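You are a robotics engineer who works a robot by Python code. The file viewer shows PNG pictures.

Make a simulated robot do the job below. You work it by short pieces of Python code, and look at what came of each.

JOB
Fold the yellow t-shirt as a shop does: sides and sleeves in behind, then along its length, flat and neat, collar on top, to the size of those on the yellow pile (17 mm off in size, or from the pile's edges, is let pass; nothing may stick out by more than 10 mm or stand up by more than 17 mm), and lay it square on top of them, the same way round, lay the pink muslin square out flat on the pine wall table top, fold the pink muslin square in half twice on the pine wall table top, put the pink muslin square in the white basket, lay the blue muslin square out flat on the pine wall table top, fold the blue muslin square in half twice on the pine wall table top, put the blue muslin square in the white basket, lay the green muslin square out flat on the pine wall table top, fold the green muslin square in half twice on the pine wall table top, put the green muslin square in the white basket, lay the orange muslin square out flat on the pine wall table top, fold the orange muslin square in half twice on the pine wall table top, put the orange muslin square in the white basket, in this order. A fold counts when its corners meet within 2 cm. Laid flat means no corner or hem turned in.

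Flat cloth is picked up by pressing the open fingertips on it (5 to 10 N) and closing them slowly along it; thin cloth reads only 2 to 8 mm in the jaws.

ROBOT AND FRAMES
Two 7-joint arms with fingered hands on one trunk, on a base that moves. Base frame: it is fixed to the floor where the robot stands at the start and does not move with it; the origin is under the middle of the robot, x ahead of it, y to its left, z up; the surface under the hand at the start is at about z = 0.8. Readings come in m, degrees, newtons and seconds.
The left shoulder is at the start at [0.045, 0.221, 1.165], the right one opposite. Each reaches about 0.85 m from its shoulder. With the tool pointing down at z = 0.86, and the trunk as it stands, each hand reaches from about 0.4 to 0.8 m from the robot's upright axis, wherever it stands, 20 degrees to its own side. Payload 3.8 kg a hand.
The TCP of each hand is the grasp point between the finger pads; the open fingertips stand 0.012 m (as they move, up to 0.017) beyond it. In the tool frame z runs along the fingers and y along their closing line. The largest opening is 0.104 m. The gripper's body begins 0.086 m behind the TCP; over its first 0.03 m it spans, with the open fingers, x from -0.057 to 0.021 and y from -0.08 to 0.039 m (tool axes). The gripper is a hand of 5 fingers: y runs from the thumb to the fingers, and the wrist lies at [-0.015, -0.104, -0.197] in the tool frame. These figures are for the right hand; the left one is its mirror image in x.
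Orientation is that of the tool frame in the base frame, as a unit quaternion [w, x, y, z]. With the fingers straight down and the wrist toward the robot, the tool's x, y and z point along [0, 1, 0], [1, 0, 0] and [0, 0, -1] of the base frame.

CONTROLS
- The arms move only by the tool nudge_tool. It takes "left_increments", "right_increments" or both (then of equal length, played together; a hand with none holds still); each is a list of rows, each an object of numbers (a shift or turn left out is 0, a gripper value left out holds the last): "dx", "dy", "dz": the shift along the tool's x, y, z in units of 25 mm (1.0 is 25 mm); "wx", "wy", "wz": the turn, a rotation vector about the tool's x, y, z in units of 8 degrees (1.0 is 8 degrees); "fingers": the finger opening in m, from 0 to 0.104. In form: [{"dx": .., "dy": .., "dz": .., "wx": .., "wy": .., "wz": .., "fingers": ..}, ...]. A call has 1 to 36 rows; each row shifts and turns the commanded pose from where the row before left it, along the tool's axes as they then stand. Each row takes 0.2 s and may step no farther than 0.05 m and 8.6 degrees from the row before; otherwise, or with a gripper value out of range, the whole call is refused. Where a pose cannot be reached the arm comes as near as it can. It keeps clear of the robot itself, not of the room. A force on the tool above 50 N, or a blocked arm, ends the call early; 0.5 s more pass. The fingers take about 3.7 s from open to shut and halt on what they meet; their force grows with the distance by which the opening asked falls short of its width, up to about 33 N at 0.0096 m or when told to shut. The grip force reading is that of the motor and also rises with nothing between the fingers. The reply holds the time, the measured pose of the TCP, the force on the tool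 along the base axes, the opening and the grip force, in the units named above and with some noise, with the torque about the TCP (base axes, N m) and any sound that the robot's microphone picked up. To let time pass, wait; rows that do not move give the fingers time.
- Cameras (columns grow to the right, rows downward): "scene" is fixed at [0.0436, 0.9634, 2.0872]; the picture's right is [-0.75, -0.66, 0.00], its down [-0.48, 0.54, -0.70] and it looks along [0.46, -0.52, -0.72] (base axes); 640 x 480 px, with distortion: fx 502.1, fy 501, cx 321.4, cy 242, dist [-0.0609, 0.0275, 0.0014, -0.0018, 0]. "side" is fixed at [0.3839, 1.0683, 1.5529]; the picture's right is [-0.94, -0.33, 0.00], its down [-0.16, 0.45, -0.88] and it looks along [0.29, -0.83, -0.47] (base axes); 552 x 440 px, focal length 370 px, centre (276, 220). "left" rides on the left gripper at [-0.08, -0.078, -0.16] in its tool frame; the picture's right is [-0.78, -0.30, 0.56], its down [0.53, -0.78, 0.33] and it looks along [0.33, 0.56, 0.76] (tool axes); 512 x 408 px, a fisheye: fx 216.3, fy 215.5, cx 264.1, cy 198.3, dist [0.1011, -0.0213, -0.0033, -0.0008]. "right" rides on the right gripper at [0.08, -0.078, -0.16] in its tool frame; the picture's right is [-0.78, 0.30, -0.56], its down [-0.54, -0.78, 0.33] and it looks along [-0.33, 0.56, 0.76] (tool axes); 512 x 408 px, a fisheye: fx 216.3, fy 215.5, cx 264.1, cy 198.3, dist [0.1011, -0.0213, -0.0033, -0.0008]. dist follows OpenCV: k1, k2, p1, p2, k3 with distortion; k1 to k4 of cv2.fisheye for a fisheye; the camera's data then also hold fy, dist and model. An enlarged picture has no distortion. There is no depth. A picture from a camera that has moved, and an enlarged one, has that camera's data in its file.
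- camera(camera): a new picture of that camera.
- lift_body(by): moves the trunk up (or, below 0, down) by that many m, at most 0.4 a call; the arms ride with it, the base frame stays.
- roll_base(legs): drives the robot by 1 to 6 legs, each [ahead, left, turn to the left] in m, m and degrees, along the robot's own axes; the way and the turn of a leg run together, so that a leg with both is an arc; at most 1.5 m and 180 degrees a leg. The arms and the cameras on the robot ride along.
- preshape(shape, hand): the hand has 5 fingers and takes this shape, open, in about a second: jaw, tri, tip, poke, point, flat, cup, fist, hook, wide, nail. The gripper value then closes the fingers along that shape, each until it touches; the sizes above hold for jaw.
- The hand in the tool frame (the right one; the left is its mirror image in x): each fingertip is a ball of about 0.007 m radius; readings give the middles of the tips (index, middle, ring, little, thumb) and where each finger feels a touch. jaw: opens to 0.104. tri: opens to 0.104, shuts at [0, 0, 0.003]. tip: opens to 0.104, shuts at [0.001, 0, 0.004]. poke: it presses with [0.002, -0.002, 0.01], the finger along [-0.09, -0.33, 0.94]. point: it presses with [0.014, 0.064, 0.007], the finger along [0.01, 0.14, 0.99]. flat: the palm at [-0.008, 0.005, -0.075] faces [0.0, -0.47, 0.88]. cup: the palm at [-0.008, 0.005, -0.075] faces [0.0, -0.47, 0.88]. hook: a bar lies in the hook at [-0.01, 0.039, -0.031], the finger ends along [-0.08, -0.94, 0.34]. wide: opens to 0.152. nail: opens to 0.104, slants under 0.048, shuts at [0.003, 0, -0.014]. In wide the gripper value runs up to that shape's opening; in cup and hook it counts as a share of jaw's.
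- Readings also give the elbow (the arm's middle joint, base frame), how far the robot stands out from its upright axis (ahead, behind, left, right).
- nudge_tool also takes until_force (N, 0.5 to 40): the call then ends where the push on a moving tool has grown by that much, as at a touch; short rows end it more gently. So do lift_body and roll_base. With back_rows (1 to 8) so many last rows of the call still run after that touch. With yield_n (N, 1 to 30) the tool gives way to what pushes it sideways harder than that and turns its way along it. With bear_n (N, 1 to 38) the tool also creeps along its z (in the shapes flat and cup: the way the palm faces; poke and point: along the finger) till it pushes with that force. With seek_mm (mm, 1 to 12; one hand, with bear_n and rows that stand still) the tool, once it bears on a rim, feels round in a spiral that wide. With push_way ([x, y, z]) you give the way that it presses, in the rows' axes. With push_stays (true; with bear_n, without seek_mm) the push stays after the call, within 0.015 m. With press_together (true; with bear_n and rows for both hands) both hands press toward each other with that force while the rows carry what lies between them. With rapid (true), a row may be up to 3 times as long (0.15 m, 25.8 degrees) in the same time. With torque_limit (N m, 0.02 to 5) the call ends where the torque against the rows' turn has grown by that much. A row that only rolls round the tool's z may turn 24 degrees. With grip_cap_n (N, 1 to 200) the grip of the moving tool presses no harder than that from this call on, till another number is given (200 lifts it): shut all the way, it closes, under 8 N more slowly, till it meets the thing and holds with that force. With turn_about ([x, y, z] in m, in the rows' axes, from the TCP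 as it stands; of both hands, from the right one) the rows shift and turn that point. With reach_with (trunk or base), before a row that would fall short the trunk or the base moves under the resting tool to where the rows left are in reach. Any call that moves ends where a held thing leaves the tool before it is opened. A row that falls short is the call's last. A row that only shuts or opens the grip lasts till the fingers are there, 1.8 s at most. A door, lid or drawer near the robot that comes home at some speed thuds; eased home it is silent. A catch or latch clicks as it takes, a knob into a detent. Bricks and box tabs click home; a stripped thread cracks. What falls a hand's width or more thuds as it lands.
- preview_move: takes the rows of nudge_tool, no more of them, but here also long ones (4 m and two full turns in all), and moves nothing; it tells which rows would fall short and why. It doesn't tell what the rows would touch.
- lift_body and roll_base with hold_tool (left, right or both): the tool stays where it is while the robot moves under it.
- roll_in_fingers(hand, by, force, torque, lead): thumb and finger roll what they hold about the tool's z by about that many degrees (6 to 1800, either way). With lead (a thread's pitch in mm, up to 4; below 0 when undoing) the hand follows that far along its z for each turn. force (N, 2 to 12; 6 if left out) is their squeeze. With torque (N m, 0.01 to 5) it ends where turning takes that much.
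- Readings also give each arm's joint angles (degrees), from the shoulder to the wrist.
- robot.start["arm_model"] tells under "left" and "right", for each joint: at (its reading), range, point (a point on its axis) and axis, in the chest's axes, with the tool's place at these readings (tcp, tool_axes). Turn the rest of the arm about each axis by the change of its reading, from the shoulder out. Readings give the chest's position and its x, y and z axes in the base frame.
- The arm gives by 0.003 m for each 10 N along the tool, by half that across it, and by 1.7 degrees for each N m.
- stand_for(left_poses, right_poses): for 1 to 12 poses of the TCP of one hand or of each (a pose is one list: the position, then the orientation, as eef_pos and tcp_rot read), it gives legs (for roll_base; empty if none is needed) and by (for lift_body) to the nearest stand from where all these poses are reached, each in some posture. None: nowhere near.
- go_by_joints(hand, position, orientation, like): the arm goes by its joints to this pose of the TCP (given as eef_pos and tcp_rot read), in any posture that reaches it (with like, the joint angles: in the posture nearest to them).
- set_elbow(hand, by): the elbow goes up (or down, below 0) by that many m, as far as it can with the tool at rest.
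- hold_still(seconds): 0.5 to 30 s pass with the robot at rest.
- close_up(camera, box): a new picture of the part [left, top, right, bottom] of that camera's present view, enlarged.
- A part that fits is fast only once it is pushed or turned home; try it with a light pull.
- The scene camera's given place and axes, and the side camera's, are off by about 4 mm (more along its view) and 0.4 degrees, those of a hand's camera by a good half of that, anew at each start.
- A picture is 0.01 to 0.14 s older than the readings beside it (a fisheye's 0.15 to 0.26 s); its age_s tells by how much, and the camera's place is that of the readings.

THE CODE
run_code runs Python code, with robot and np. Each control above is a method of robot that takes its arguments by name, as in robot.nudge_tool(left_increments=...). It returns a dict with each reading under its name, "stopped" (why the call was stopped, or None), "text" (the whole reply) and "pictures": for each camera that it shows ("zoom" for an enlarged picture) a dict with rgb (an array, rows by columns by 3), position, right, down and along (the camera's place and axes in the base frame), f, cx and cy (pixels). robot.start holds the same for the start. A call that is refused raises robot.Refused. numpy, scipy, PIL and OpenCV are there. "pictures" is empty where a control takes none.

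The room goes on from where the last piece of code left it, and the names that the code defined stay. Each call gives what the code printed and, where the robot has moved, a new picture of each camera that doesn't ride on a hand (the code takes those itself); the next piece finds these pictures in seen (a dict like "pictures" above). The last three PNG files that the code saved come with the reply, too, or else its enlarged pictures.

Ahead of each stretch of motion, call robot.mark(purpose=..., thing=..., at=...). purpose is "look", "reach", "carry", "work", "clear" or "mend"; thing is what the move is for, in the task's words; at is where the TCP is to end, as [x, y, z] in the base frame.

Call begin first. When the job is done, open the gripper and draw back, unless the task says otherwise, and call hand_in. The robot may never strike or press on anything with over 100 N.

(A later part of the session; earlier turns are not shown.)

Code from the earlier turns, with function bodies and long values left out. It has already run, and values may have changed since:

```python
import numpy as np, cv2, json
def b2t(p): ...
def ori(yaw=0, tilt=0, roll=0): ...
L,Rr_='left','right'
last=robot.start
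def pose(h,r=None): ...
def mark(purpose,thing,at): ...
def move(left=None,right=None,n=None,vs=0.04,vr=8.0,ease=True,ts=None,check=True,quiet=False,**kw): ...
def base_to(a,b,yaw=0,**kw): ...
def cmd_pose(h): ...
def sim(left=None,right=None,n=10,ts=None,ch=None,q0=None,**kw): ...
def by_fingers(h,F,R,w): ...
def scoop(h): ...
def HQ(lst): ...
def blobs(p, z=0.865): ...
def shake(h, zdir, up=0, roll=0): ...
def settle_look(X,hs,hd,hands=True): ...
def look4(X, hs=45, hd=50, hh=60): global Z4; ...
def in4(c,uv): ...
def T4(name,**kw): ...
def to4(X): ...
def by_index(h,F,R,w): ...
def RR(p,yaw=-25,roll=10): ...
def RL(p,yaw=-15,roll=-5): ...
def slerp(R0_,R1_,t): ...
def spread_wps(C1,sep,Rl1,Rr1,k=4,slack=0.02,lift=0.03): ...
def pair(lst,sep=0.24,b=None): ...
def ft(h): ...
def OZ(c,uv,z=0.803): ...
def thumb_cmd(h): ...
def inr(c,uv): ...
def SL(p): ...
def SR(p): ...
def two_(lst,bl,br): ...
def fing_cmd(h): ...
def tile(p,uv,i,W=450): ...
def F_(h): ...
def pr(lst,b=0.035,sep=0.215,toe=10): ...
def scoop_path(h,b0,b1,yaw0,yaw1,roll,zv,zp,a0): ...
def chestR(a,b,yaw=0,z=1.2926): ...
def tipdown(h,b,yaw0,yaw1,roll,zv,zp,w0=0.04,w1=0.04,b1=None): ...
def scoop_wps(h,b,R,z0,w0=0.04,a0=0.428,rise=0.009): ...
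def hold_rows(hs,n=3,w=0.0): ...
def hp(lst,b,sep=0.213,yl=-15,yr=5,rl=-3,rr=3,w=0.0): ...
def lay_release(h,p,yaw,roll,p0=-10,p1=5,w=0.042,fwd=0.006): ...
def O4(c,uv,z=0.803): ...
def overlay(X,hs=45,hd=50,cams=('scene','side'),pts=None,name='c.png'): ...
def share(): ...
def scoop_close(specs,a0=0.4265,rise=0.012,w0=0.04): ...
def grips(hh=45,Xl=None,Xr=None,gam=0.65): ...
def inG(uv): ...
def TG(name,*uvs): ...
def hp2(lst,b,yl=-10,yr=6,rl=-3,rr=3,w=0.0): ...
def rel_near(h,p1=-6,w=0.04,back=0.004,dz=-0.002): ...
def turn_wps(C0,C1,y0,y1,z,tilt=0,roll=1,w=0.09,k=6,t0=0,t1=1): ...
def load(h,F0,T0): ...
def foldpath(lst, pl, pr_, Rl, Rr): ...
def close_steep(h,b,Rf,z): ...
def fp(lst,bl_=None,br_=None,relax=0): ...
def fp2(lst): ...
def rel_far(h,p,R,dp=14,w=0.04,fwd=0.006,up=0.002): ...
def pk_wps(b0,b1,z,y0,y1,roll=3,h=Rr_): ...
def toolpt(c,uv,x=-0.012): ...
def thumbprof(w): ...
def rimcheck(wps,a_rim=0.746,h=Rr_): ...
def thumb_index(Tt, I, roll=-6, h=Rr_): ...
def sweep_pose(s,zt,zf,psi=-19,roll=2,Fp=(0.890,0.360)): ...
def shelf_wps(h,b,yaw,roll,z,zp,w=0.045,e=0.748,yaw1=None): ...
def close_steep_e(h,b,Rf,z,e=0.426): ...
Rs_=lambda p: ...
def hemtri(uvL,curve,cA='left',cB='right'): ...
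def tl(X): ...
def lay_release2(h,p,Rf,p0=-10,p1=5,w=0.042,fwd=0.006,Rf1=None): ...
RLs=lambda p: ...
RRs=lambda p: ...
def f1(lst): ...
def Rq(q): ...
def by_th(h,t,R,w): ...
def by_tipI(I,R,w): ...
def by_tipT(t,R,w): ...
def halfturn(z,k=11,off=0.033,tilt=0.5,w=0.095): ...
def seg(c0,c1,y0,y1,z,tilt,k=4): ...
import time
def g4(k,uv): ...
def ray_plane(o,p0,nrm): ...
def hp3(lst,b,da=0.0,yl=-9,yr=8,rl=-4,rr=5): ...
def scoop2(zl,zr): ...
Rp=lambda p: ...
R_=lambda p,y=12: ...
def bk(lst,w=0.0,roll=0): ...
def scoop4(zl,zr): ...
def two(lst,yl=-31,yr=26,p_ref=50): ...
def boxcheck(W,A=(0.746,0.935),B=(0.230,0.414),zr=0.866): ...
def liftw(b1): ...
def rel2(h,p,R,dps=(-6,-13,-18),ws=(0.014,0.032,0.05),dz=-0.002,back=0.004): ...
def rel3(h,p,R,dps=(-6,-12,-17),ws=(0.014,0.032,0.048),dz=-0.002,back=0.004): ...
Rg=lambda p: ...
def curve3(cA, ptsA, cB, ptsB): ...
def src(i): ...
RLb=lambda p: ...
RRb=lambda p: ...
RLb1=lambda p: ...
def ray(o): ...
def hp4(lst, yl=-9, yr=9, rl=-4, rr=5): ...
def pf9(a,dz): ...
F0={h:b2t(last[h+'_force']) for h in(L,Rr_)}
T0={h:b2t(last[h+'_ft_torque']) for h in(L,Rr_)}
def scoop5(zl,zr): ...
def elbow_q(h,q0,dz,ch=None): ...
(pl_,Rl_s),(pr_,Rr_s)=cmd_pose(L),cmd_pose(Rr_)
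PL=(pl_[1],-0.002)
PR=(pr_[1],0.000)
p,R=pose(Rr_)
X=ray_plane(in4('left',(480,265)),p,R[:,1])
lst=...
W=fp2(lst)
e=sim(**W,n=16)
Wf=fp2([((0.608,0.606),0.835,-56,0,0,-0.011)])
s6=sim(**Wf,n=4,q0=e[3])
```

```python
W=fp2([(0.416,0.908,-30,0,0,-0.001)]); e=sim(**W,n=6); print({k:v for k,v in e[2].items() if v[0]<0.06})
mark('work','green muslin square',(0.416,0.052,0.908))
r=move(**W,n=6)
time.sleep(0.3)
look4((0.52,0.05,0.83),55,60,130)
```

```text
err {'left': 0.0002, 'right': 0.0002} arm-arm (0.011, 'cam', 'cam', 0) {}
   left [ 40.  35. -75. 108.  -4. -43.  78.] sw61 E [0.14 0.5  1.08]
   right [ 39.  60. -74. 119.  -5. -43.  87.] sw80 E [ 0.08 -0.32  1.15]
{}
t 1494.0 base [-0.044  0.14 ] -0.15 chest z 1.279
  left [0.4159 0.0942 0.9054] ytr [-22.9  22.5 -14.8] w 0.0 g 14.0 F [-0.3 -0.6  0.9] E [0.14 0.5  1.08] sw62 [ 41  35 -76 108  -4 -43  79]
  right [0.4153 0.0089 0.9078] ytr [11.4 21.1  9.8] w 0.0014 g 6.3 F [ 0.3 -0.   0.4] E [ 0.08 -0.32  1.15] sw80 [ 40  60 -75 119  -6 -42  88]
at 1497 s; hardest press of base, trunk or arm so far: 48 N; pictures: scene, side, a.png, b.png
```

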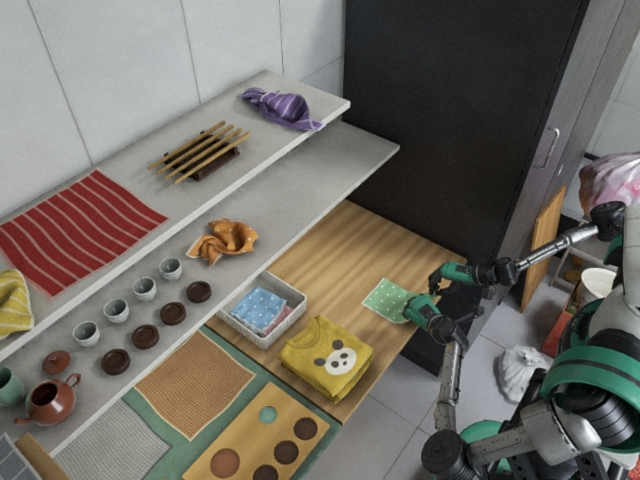

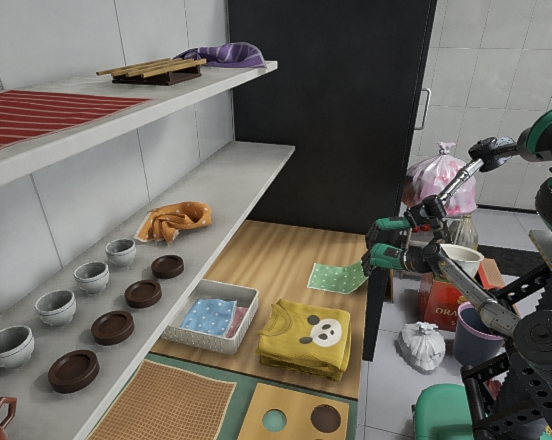

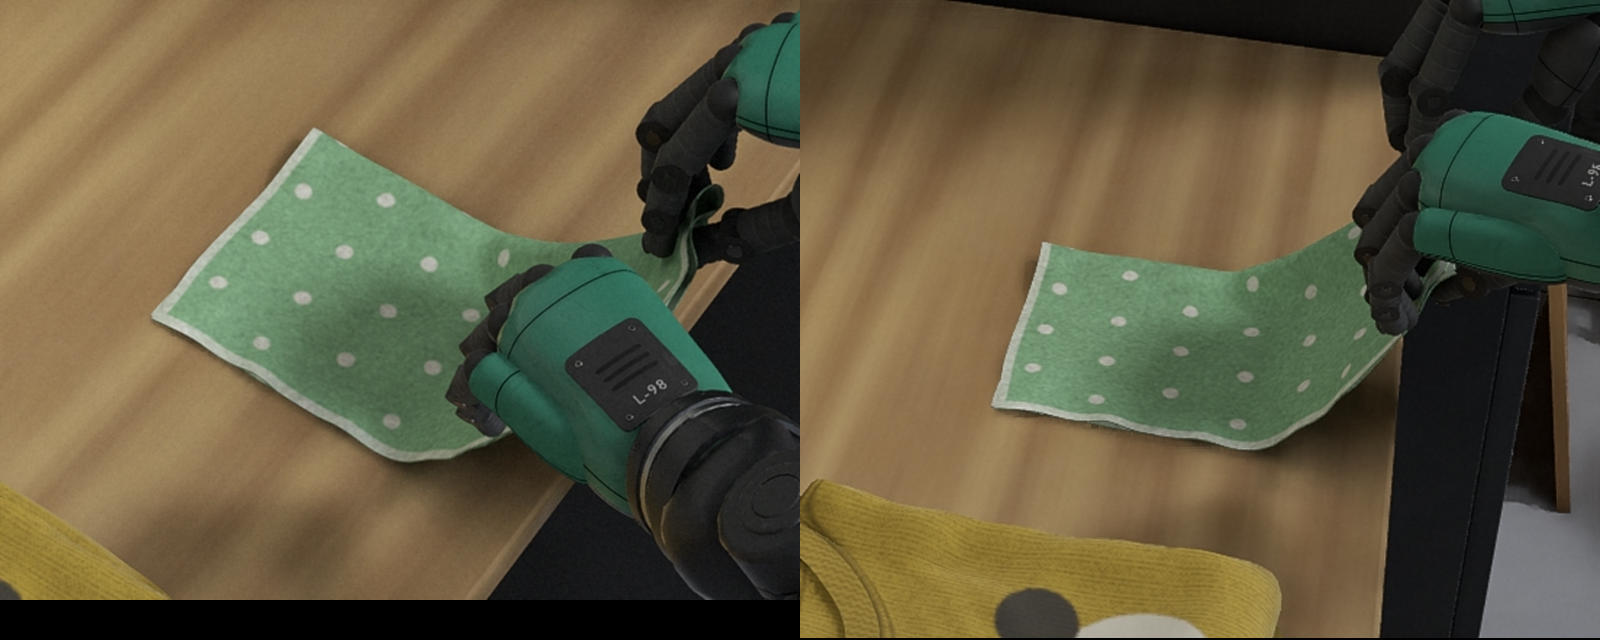

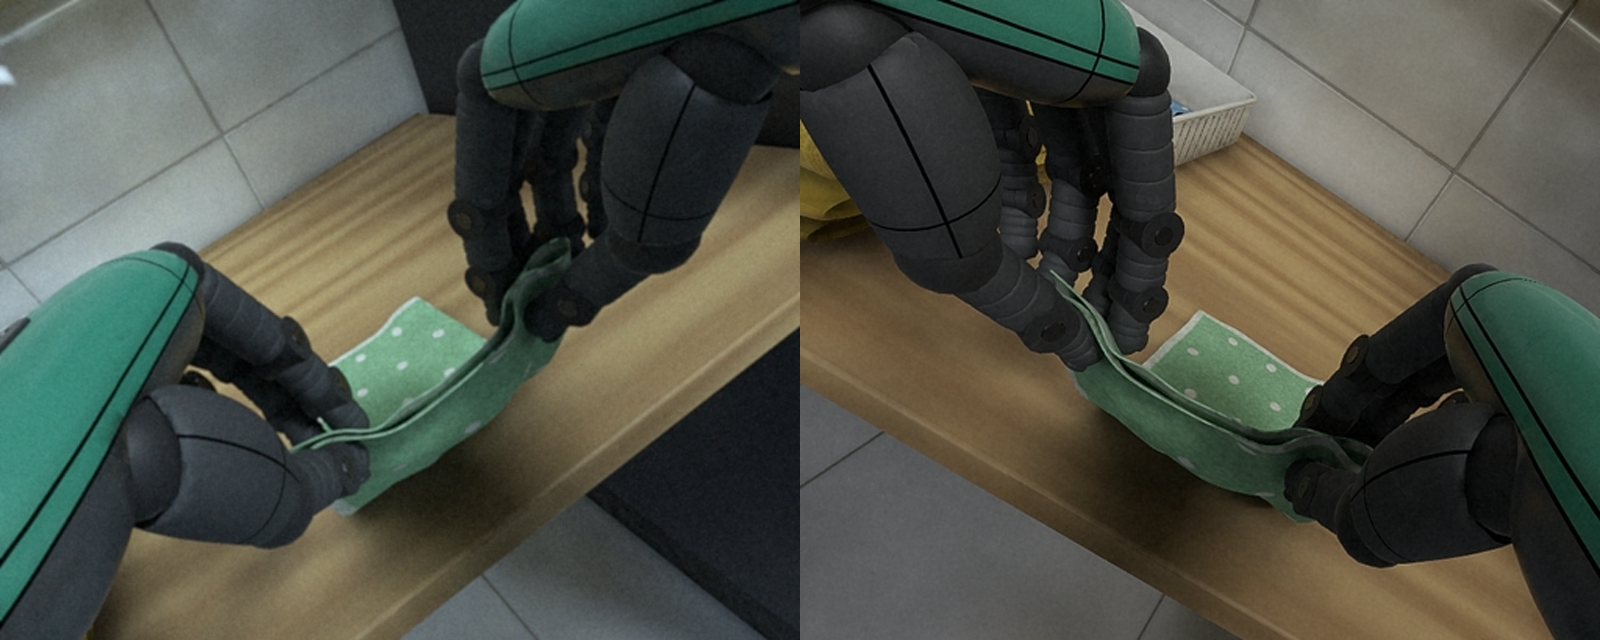

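```python
FR_=T4('far fold',scene=(314,128),side=(1042,242)); FL_=T4('far open',scene=(151,317),side=(991,406))
dA=(FR_[0]+FL_[0])/2-0.6504; dBb=(FR_[1]+FL_[1])/2-0.038; print(dA,dBb)
lst=[(0.49+dA,0.916,-36,0,0,-0.003+dBb*0.3),(0.527+dA,0.909,-43,0,0,-0.006+dBb*0.6),(0.564+dA,0.881,-49,0,0,-0.009+dBb),((0.591+dA,0.590+dA),0.855,-53,0,0,-0.011+dBb),((0.603+dA,0.601+dA),0.842,-55,0,0,-0.011+dBb)]
W=fp2(lst); e=sim(**W,n=16); print({k:v for k,v in e[2].items() if v[0]<0.08})
Wf=fp2([((0.608+dA,0.606+dA),0.835,-56,0,0,-0.011+dBb)]); s6=sim(**Wf,n=4,q0=e[3])
if min(e[1][0],s6[1][0])>0.004 and e[2][(Rr_,'fridge')][0]>0.03 and s6[0][L]<0.001:
    mark('work','green muslin square',(0.605+dA,0.042,0.84))
    r=move(**W,n=18)
    time.sleep(0.5)
    look4((0.55,0.04,0.82),42,45,120)
```

```text
far fold [ 0.6117 -0.0253  0.8093] [array([0.1, 0. ]), array([0.2, 0.1])]
far open [0.6132 0.1051 0.8018] [array([-0.2, -0.4]), array([0.5, 0.4])]
-0.03795409107070069 0.0018869367602101228
err {'left': 0.0001, 'right': 0} arm-arm (0.012, 'cam', 'cam', 15) {}
   left [ 62.   5. -81.  39.  77. -31.  21.] sw73 E [0.23 0.36 1.14]
   right [ 64.  31. -85.  61.  67. -36.  33.] sw85 E [ 0.21 -0.21  1.15]
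{('left', 'table'): (0.046, 'knuck', 15), ('left', 'pile'): (0.078, 'flange', 15), ('right', 'table'): (0.055, 'knuck', 15)}
err {'left': 0, 'right': 0.0001} arm-arm (0.012, 'cam', 'cam', 3) {}
   left [ 62.   1. -78.  30.  82. -32.  12.] sw70 E [0.23 0.33 1.14]
   right [ 63.  29. -84.  57.  70. -36.  29.] sw84 E [ 0.21 -0.2   1.15]
t 1501.1 base [-0.044  0.14 ] -0.15 chest z 1.278
  left [0.5645 0.0852 0.8411] ytr [-15.1  -2.  -23.1] w 0.0 g 14.0 F [ 0.1 -0.2  0.8] E [0.23 0.36 1.13] sw72 [ 62   6 -79  41  75 -32  22]
  right [0.5635 0.0016 0.8413] ytr [ 6.4 -4.7 13.4] w 0.0021 g 6.5 F [ 0.2 -0.5  0.4] E [ 0.21 -0.21  1.15] sw84 [ 64  31 -84  62  67 -36  33]
at 1501 s; hardest press of base, trunk or arm so far: 48 N; pictures: scene, side, a.png, b.png
```

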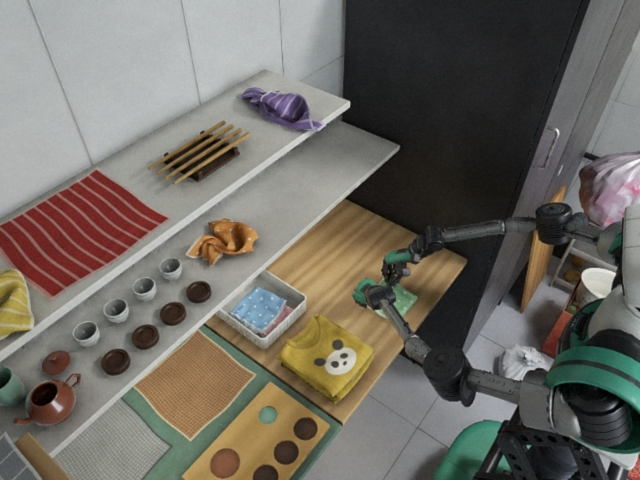

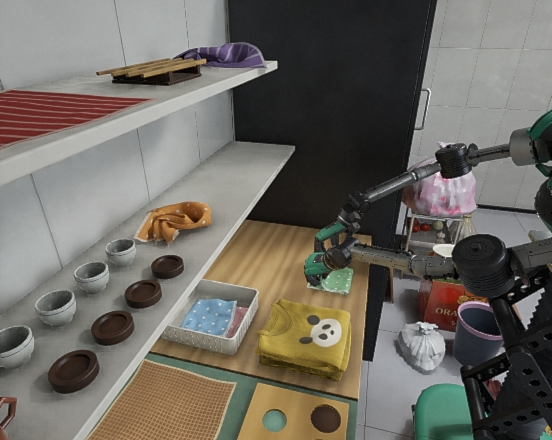

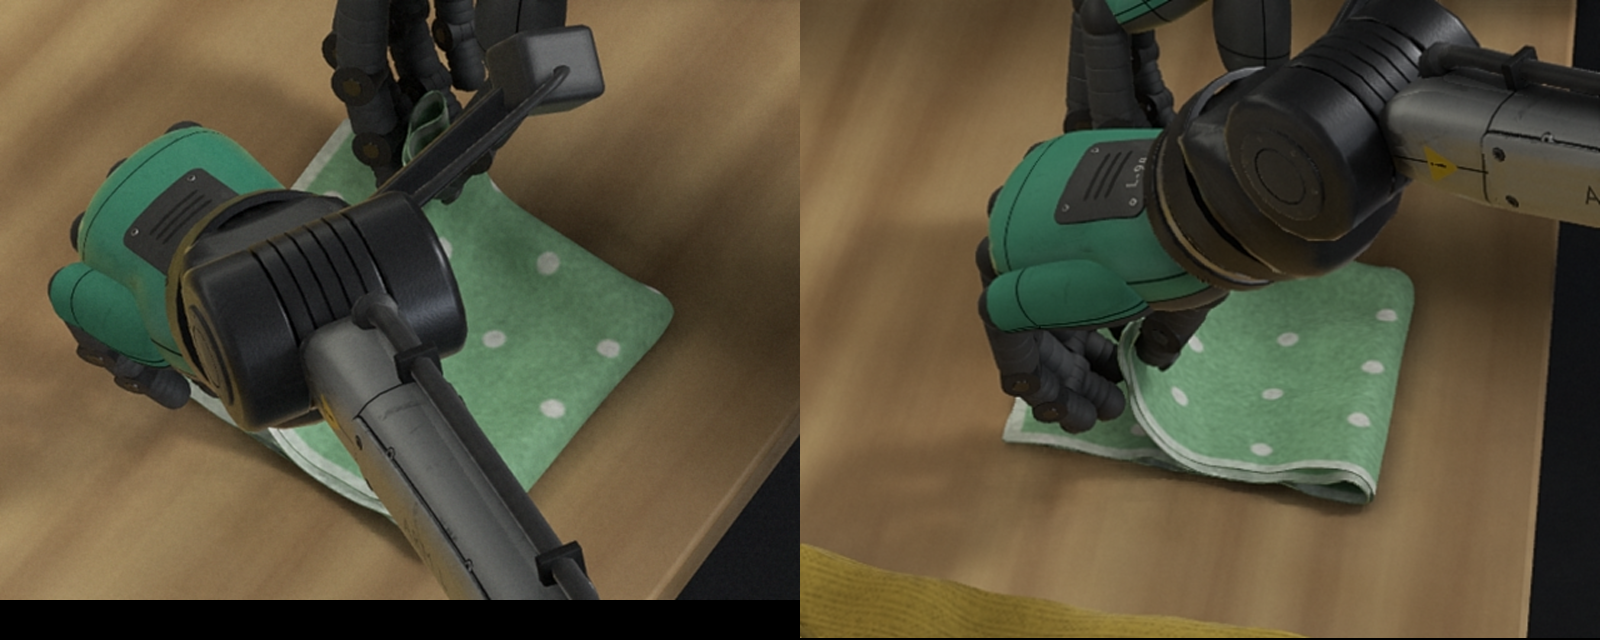

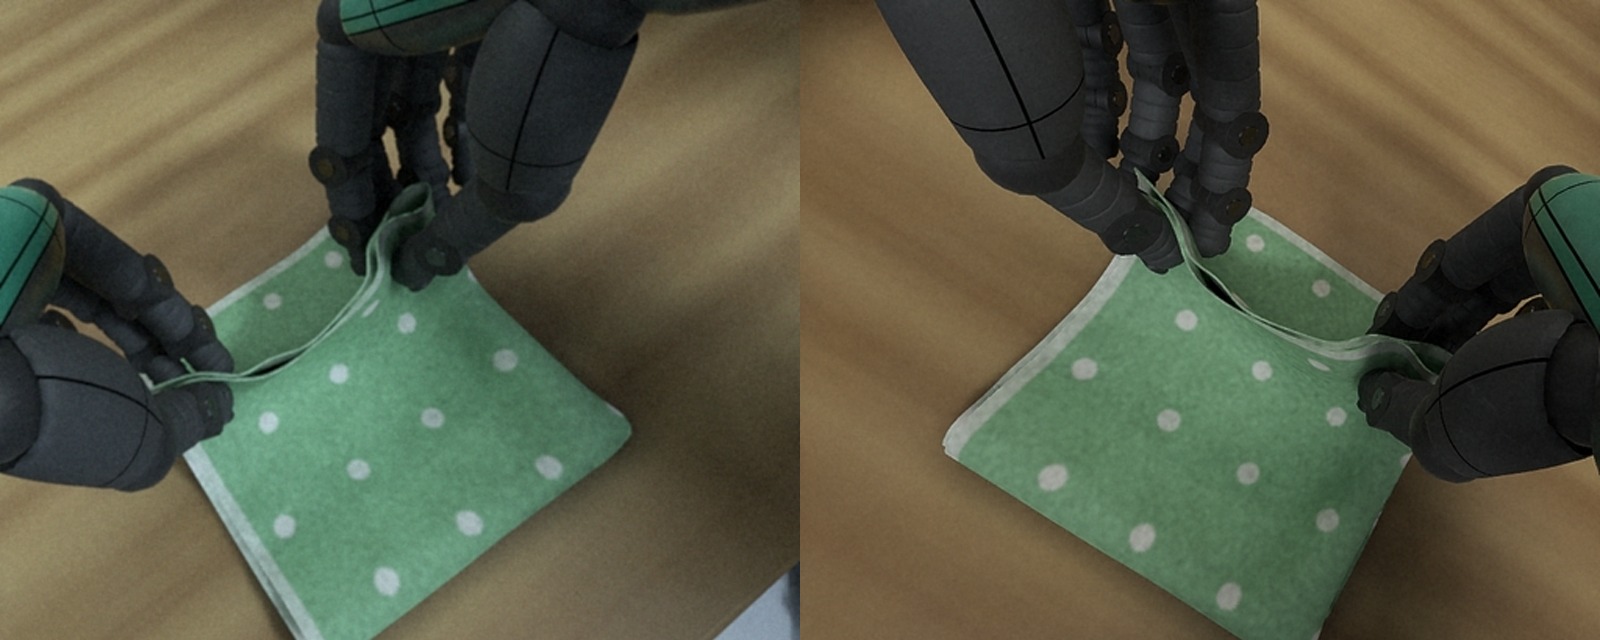

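```python
FL_=T4('far open',side=(1004,440),scene=(188,398))
for nm,kw in (('k3a',dict(side=(1358,420),left=(386,581),right=(1052,478))),('k3b',dict(side=(1373,367),left=(469,523),right=(1141,538),scene=(552,408))),('k3c',dict(side=(1387,315),left=(549,467),right=(1229,597),scene=(609,348))),
 ('k2a',dict(side=(1261,449),left=(284,526),right=(1084,369))),('k2b',dict(side=(1273,394),left=(358,469),right=(1169,420))),('k2c',dict(side=(1288,339),left=(432,418),right=(1248,473),scene=(494,339))),('k2d',dict(left=(505,360),right=(1327,520),scene=(548,262))),
 ('k1a',dict(side=(1180,396),left=(268,421),right=(1186,320))),('bot dot',dict(left=(272,300),right=(1321,288))),('bot dot2',dict(left=(333,259),scene=(338,197)))): T4(nm,**kw)
T4('fold R',scene=(673,310),side=(1413,285),left=(632,430)); T4('fold L',side=(1374,490),right=(944,445))
```

```text
far open [0.6083 0.0844 0.7787] [array([13.8, 11.8]), array([-11.7, -18.8])]
k3a [0.4885 0.0741 0.8127] [array([ 3.8, -0.1]), array([-2.3,  0.2]), array([ 3.4, -1.6])]
k3b [0.4868 0.0415 0.8127] [array([ 2.6, -0.4]), array([-3.3, -0.4]), array([ 2.4, -2.3]), array([3.1, 0.8])]
k3c [0.4847 0.0085 0.813 ] [array([ 2.4, -0.4]), array([-2.9, -0.8]), array([ 1.2, -1.9]), array([2.3, 0.6])]
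k2a [0.5208 0.0904 0.8053] [array([3.5, 0.2]), array([-2.4,  0.3]), array([ 3.1, -0.5])]
k2b [0.5207 0.0567 0.8045] [array([2.9, 0.1]), array([-2.3,  0.1]), array([ 2.2, -0.2])]
k2c [0.5194 0.0235 0.8056] [array([2.3, 0.1]), array([-3.1, -0.8]), array([ 1.7, -1. ]), array([2.8, 0.9])]
k2d [ 0.5175 -0.0063  0.8195] [array([-2.3, -0.5]), array([ 0.1, -0.8]), array([3.8, 0.3])]
k1a [0.5529 0.0727 0.8091] [array([2.8, 0.2]), array([-2.5,  0.7]), array([2.8, 0.2])]
bot dot [0.5913 0.0391 0.8128] [array([-0.2, -0.3]), array([-0.2,  0.3])]
bot dot2 [0.5952 0.0034 0.8043] [array([-0.5, -1.4]), array([1.4, 2.2])]
fold R [ 0.4778 -0.0249  0.8049] [array([2.7, 0.7]), array([ 1. , -0.9]), array([-3.8, -1.1])]
fold L [0.4808 0.1072 0.8087] [array([1.2, 0.1]), array([ 0.9, -1. ])]
at 1501 s; hardest press of base, trunk or arm so far: 48 N; pictures: none, as the robot has not moved
```

```python
Wf=fp2([((0.574,0.573),0.835,-55,0,0,-0.010)])
Wrel={h:[Wf[h][0]]+[(p+np.array([0,(1 if h==L else -1)*0.0015*(i+1),0]),R,w) for i,(p,R,w) in enumerate(rel_far(h,Wf[h][0][0],Wf[h][0][1],w=0.045))] for h in Wf}
e=sim(**Wrel,n=8)
if e[1][0]>0.004:
    mark('clear','green muslin square',Wrel['left'][-1][0])
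    r=move(**Wrel,n=13,ease=False,ts=[0.25,0.52,0.8,1])
    time.sleep(0.5)
    look4((0.55,0.04,0.82),42,45,120)
```

```text
err {'left': 0.0002, 'right': 0} arm-arm (0.012, 'cam', 'cam', 7) {}
   left [ 61.   4. -81.  36.  67. -17.  22.] sw73 E [0.23 0.35 1.13]
   right [ 61.  31. -83.  60.  49. -23.  44.] sw84 E [ 0.2  -0.21  1.14]
t 1504.3 base [-0.044  0.14 ] -0.15 chest z 1.278
  left [0.6018 0.0845 0.8411] ytr [-19.6  11.7 -18.5] w 0.0434 g 0.1 F [-0.  -0.2  0.8] E [0.23 0.34 1.13] sw75 [ 61   3 -83  35  69 -17  22]
  right [ 0.6004 -0.001   0.8428] ytr [ 8.9  9.5 11.9] w 0.043 g 0.1 F [ 0.3 -0.3  0.3] E [ 0.2  -0.21  1.14] sw83 [ 60  30 -82  60  49 -23  44]
at 1504 s; hardest press of base, trunk or arm so far: 48 N; pictures: scene, side, a.png, b.png
```

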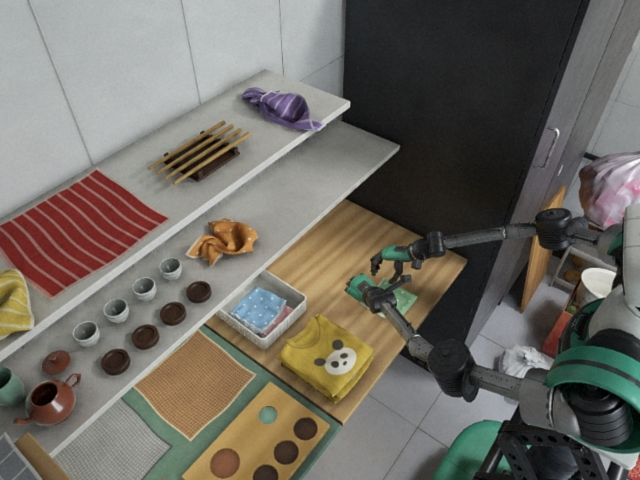

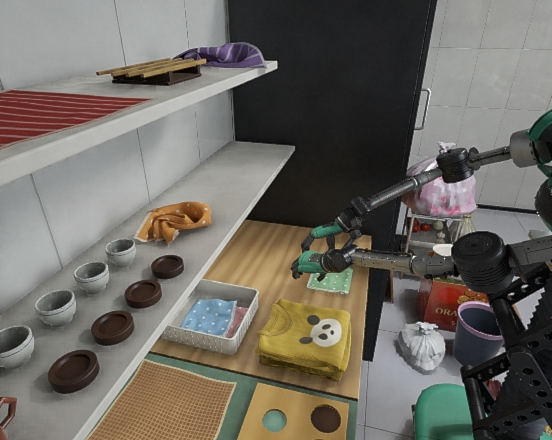

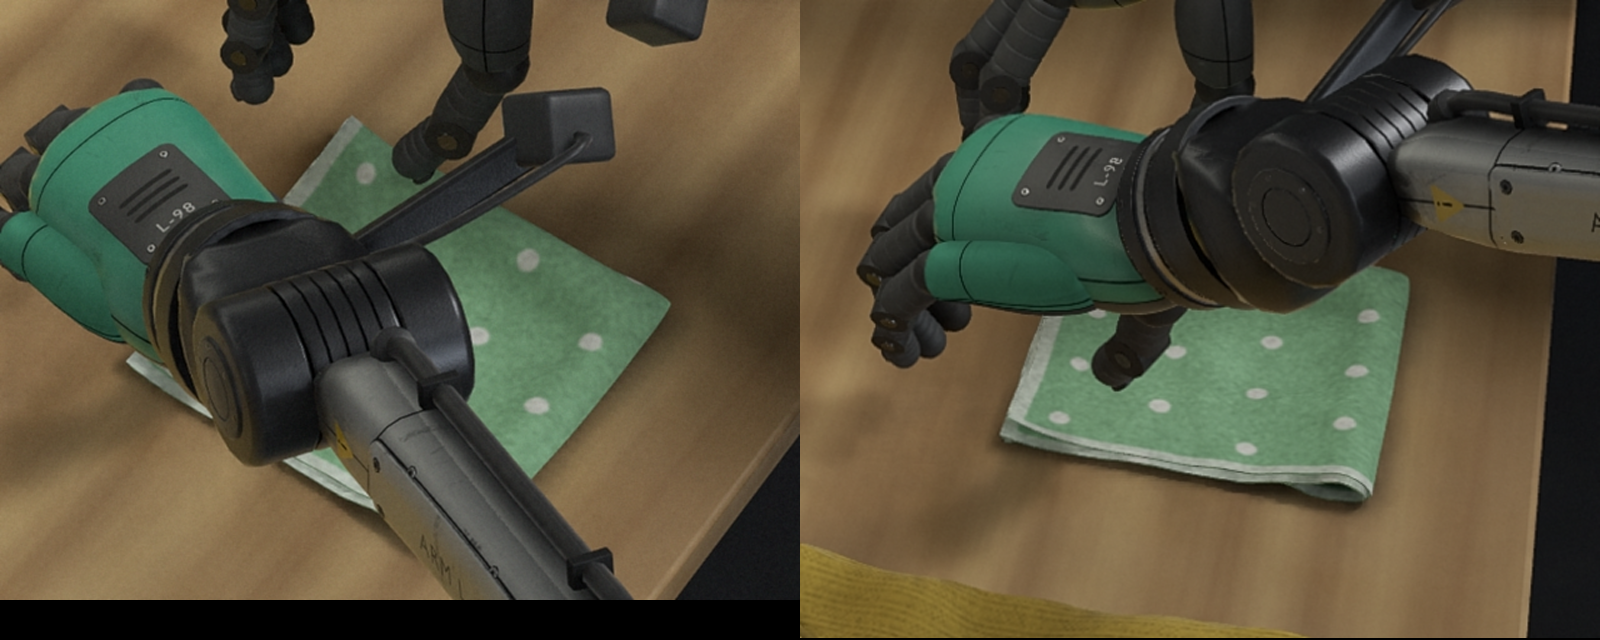

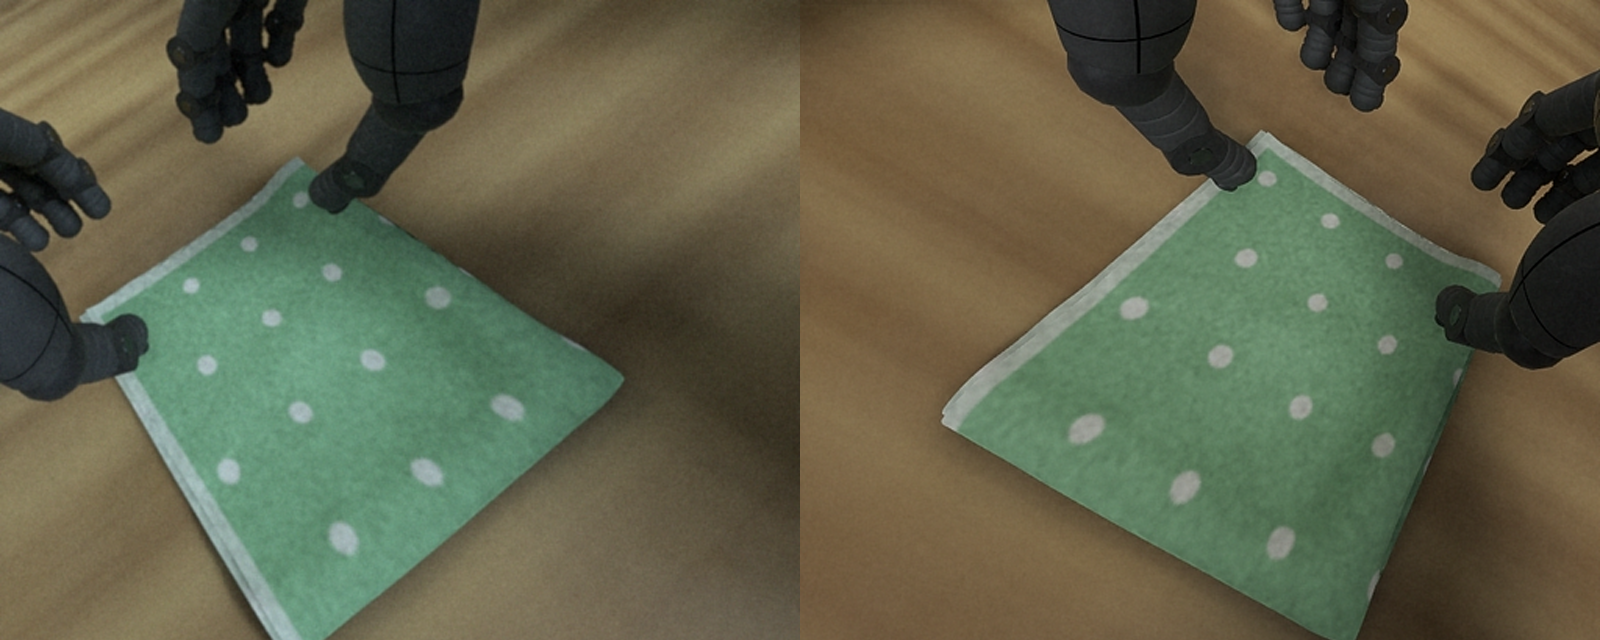

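```python
T4('foldR',scene=(671,302),side=(1409,281),left=(624,378)); T4('foldL',side=(1373,490),right=(942,420)); T4('cornerL',side=(1002,438),scene=(126,366)); T4('farR',scene=(353,117),left=(299,158))
Cp=np.array([0.547,0.041])
def hturn(C0,Cm,C1,y0,tot,z,tilt,w,ts_):
    out=[]
    for t in ts_:
        s1=np.clip(t/0.3,0,1); s2=np.clip((t-0.65)/0.35,0,1); s1=s1*s1*(3-2*s1); s2=s2*s2*(3-2*s2)
        c=np.array(C0)+(np.array(Cm)-np.array(C0))*s1+(np.array(C1)-np.array(Cm))*s2
        out.append(((c[0],c[1],z),ori(y0+tot*t,tilt,1),w))
    return out
Wl=[((0.595,0.10,0.885),ori(-20,16,-15),0.045),((0.50,0.18,0.915),ori(-26,22,-7),0.055),((0.39,0.265,0.915),ori(-30,28,-2),0.06)]
for y0 in (80,95,110):
    Wr=[((0.595,-0.005,0.878),ori(14,8,10),0.05),((0.565,0.005,0.875),ori(y0*0.55,3,4),0.065),((Cp[0],Cp[1],0.835),ori(y0,0.5,1),0.078)]
    print('y0',y0); s1=sim(left=Wl,right=Wr,n=16); print({k:v for k,v in s1[2].items() if v[0]<0.05})
    for Cm,C1 in (((0.522,0.015),(0.512,0.02)),((0.522,0.0),(0.512,0.0))):
        Wt=hturn(Cp,Cm,C1,y0,-179,0.809,0.5,0.078,np.linspace(0,1,13))
        s2=sim(right=Wt,n=36,q0=s1[3]); print({k:v for k,v in s2[2].items() if v[0]<0.05})
```

```text
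foldR [ 0.4797 -0.0254  0.8063] [array([1.5, 2.2]), array([ 0.7, -1.2]), array([-3.4, -1.6])]
foldL [0.4809 0.1064 0.808 ] [array([1.8, 0.2]), array([ 2.2, -2.1])]
cornerL [0.6128 0.1094 0.8059] [array([0.2, 0. ]), array([0.2, 0.1])]
farR [ 0.6109 -0.0297  0.8059] [array([0.2, 0.7]), array([ 0. , -0.3])]
y0 80
err {'left': 0.0001, 'right': 0.0019} arm-arm (0.02, 'cam', 'cam', 0) {}
   left [ 26.  66. -64. 121. -16. -24.  77.] sw82 E [0.04 0.61 1.15]
   right [ 67.   4. -73.  11. 111. -63. -90.] sw-54 E [ 0.24 -0.08  1.16]
{}
err {'right': 0.0133} arm-arm (0.121, 'knuck', 'wrist', 31) {}
   right [ 61. -12. -66.  15.  23. -91. 132.] sw55 E [0.22 0.   1.15]
{('right', 'table'): (0.033, 'knuck', 2)}
err {'right': 0.0103} arm-arm (0.139, 'knuck', 'wrist', 32) {}
   right [ 61. -10. -68.  16.  25. -91. 131.] sw58 E [ 0.22 -0.01  1.14]
{('right', 'table'): (0.033, 'knuck', 2)}
y0 95
err {'left': 0.0001, 'right': 0.0241} arm-arm (0.021, 'cam', 'cam', 0) {}
   left [ 26.  66. -64. 121. -16. -24.  77.] sw82 E [0.04 0.61 1.15]
   right [ 67.   8. -75.  19. 110. -69. -97.] sw74 E [ 0.24 -0.1   1.16]
{}
err {'right': 0.0302} arm-arm (0.12, 'knuck', 'wrist', 35) {}
   right [ 57.  -5. -68.  30.  19. -91. 124.] sw57 E [ 0.22 -0.03  1.12]
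{('right', 'table'): (0.034, 'knuck', 5)}
err {'right': 0.0302} arm-arm (0.138, 'knuck', 'wrist', 34) {}
   right [ 56.  -0. -68.  36.  19. -93. 124.] sw57 E [ 0.22 -0.05  1.12]
{('right', 'table'): (0.034, 'knuck', 5)}
y0 110
err {'left': 0.0001, 'right': 0.0424} arm-arm (0.023, 'cam', 'cam', 0) {}
   left [ 26.  66. -64. 121. -16. -24.  77.] sw82 E [0.04 0.61 1.15]
   right [  69.    4.  -76.   13.  110.  -77. -111.] sw75 E [ 0.24 -0.07  1.17]
{}
err {'right': 0.0491} arm-arm (0.122, 'knuck', 'wrist', 35) {}
   right [ 49.   3. -60.  49.   6. -91. 112.] sw47 E [ 0.2  -0.07  1.09]
{('right', 'table'): (0.034, 'knuck', 7)}
err {'right': 0.0491} arm-arm (0.141, 'knuck', 'wrist', 35) {}
   right [ 48.   6. -58.  52.   5. -91. 110.] sw47 E [ 0.19 -0.09  1.08]
{('right', 'table'): (0.034, 'knuck', 7)}
at 1504 s; hardest press of base, trunk or arm so far: 48 N; pictures: none, as the robot has not moved
```

```python
YL,YR=-27,15
def scoop6(bc_,hem,zl,zr,hw=0.043):
    bL_,bR_=bc_+hw-0.003,bc_-hw; aL_,aR_=hem+0.028,hem+0.030
    wl=[by_fingers(L,(aL_,bL_+0.006,0.86),RLs(38),0.082),by_fingers(L,(aL_,bL_,zl),RLs(38),0.082),by_fingers(L,(0.451,bL_,zl),RLs(49),0.054),by_fingers(L,(0.433,bL_,zl),RLs(58),0.03)]+close_steep(L,bL_,RLs,zl+0.0006)
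    wr=[by_fingers(Rr_,(aR_,bR_,0.86),RRs(42),0.073),by_fingers(Rr_,(aR_,bR_,zr),RRs(42),0.073),by_fingers(Rr_,(0.449,bR_,zr),RRs(51),0.05),by_fingers(Rr_,(0.433,bR_,zr),RRs(58),0.03)]+close_steep(Rr_,bR_,RRs,zr+0.0006)
    return wl,wr
for ba,bb in ((-0.015,0.14),(0.0,0.14),(-0.01,0.12)):
    ch=chestR(ba,bb,0,1.278); y0=85; print('base',ba,bb)
    Wr=[((0.61,-0.005,0.878),ori(14,8,10),0.05),((0.57,0.005,0.875),ori(y0*0.55,3,4),0.065),((Cp[0],Cp[1],0.835),ori(y0,0.5,1),0.078)]
    s1=sim(left=Wl,right=Wr,n=16,ch=ch,verbose=False)
    Wt=hturn(Cp,(0.524,0.03),(0.512,0.04),y0,-179,0.809,0.5,0.078,np.linspace(0,1,13))
    s2=sim(right=Wt,n=36,q0=s1[3],ch=ch); print(s1[0],{k:v for k,v in s2[2].items() if v[0]<0.05})
    wl,wr=scoop6(0.04,0.444,0.8042,0.8055)
    s3=sim(left=[Wl[-1],Wl[-1],((0.40,0.2,0.89),ori(-29,33,-2),0.07)]+wl[:1],right=[((0.512,0.04,0.85),ori(-80,2,1),0.078),((0.51,0.025,0.875),ori(-35,12,2),0.075),((0.47,0.01,0.865),ori(0,32,3),0.074)]+wr[:1],n=20,q0=s2[3],ch=ch)
    s4=sim(left=wl[1:],right=wr[1:],n=24,q0=s3[3],ch=ch); print({k:v for k,v in s4[2].items() if k[1]=='body'})
```

```text
base -0.015 0.14
err {'right': 0.0001} arm-arm (0.103, 'knuck', 'wrist', 32) {}
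   right [ 56.  -7. -66.  31.  20. -98. 134.] sw53 E [ 0.24 -0.02  1.12]
{'left': 0.0001, 'right': 0.0001} {('right', 'table'): (0.034, 'knuck', 0)}
err {'left': 0.0002, 'right': 0.0001} arm-arm (0.022, 'palm', 'cam', 13) {}
   left [ 18.  28. -65.  95. -55. -31.  92.] sw44 E [0.09 0.47 1.02]
   right [  48.   53. -106.  102.  -61.  -55.  134.] sw99 E [ 0.14 -0.3   1.13]
err {'left': 0.0001, 'right': 0.0002} arm-arm (0.016, 'cam', 'cam', 23) {('left', 'body'): (0.029, 'fore', 18)}
   left [ 14.  23. -68.  84. -94. -37. 125.] sw38 E [0.07 0.45 1.01]
   right [  42.   49. -107.   95.  -73.  -66.  141.] sw100 E [ 0.13 -0.28  1.11]
{('left', 'body'): (0.029, 'fore', 18), ('right', 'body'): (0.077, 'wrist', 18)}
base 0.0 0.14
err {'right': 0.0001} arm-arm (0.103, 'knuck', 'wrist', 32) {}
   right [  53.   -3.  -65.   41.   18. -103.  135.] sw50 E [ 0.25 -0.04  1.1 ]
{'left': 0.0001, 'right': 0.0001} {('right', 'fridge'): (0.039, 'elbow', 8), ('right', 'table'): (0.034, 'knuck', 0)}
err {'left': 0.0002, 'right': 0.0001} arm-arm (0.022, 'palm', 'cam', 13) {}
   left [ 18.  30. -67.  97. -56. -33.  93.] sw45 E [0.1  0.48 1.02]
   right [  47.   55. -106.  104.  -62.  -57.  133.] sw99 E [ 0.15 -0.3   1.13]
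err {'left': 0.0001, 'right': 0.0002} arm-arm (0.016, 'cam', 'cam', 23) {('left', 'body'): (0.02, 'fore', 19)}
   left [ 14.  24. -70.  86. -92. -39. 123.] sw39 E [0.09 0.45 1.01]
   right [  41.   50. -108.   96.  -73.  -67.  140.] sw100 E [ 0.14 -0.29  1.11]
{('left', 'body'): (0.02, 'fore', 19), ('right', 'body'): (0.065, 'cam', 17)}
base -0.01 0.12
err {'right': 0.0001} arm-arm (0.103, 'knuck', 'wrist', 32) {}
   right [ 57. -11. -66.  27.  19. -97. 134.] sw51 E [ 0.24 -0.02  1.12]
{'left': 0.0001, 'right': 0.0001} {('right', 'fridge'): (0.039, 'elbow', 8), ('right', 'table'): (0.034, 'knuck', 0)}
err {'left': 0.0002, 'right': 0.0001} arm-arm (0.022, 'palm', 'cam', 13) {}
   left [ 15.  31. -62.  97. -56. -28.  92.] sw44 E [0.08 0.47 1.02]
   right [  50.   51. -109.  102.  -59.  -58.  132.] sw98 E [ 0.15 -0.31  1.13]
err {'left': 0.0002, 'right': 0.0002} arm-arm (0.016, 'cam', 'cam', 23) {('left', 'body'): (0.028, 'fore', 23)}
   left [ 11.  25. -64.  86. -97. -35. 127.] sw38 E [0.06 0.44 1.01]
   right [  43.   46. -110.   95.  -70.  -68.  139.] sw98 E [ 0.15 -0.29  1.1 ]
{('left', 'body'): (0.028, 'fore', 23), ('right', 'body'): (0.06, 'wrist', 17)}
at 1504 s; hardest press of base, trunk or arm so far: 48 N; pictures: none, as the robot has not moved
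```

```python
y0=85; dB=np.array([0.028,0.003,0])
Wl=[((0.592,0.10,0.885),ori(-20,16,-15),0.045),((0.49,0.18,0.915),ori(-26,22,-7),0.055),((0.365,0.262,0.915),ori(-30,28,-2),0.06)]
Wr=[((0.592,-0.005,0.878),ori(14,8,10),0.05),((0.555,0.005,0.875),ori(42,3,4),0.065),((Cp[0]-0.028,Cp[1]-0.008,0.862),ori(y0-8,1,1),0.078)]
s1=sim(left=Wl,right=Wr,n=16); print({k:v for k,v in s1[2].items() if v[0]<0.06})
mark('reach','green muslin square',(Cp[0],Cp[1],0.812))
r=move(left=Wl,right=Wr,n=15,quiet=True)
r=base_to(-0.016,0.143,0)
F0[Rr_]=b2t(last['right_force']); T0[Rr_]=b2t(last['right_ft_torque'])
Wd=[((Cp[0],Cp[1],0.825),ori(y0,0.3,1),0.078),((Cp[0],Cp[1],0.8095),ori(y0,0.3,1),0.078)]
s2=sim(right=Wd,n=6); print({k:v for k,v in s2[2].items() if v[0]<0.07})
r=move(right=Wd,n=7,ts=[0.62,1])
load(Rr_,F0[Rr_],T0[Rr_])
look4((0.55,0.04,0.82),42,45,120)
```

```text
err {'left': 0.0002, 'right': 0} arm-arm (0.02, 'cam', 'cam', 0) {}
   left [ 23.  68. -64. 125. -21. -26.  81.] sw83 E [0.03 0.62 1.16]
   right [ 64.  26. -78.  52. 107. -55. -67.] sw79 E [ 0.22 -0.19  1.15]
{}
t 1509.3 base [-0.02   0.142] 0.35 chest z 1.279
  left [0.3935 0.2669 0.9131] ytr [-29.9  28.   -2.1] w 0.0592 g 0.1 F [-0.4 -0.1  0.9] E [0.06 0.62 1.15] sw82 [ 20  68 -61 125 -21 -26  80]
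  right [0.5491 0.0383 0.861 ] ytr [77.3  1.1  0.9] w 0.0788 g 0.0 F [ 0.4 -0.2  0.3] E [ 0.24 -0.18  1.15] sw77 [ 63  26 -76  52 105 -56 -67]
err {'right': 0.0001} arm-arm (0.242, 'knuck', 'palm', 3) {}
   right [ 62.  13. -74.  28. 109. -62. -88.] sw74 E [ 0.26 -0.12  1.14]
{('right', 'table'): (0.034, 'knuck', 5)}
t 1511.2 base [-0.021  0.142] 0.35 chest z 1.279
  left [0.3909 0.2665 0.9143] ytr [-30.   28.2  -1.9] w 0.0592 g 0.0 F [-0.6  0.1  0.9] E [0.06 0.62 1.15] sw82 [ 20  68 -61 125 -21 -26  80]
  right [0.5448 0.0414 0.8117] ytr [84.9  0.5  0.8] w 0.0788 g 0.0 F [ 0.2 -0.8  3. ] E [ 0.26 -0.12  1.14] sw73 [ 61  13 -73  29 108 -62 -87]
right Fz 2.7 load at tool x,y [-0.003  0.019]
at 1511 s; hardest press of base, trunk or arm so far: 48 N; pictures: scene, side, a.png, b.png
```

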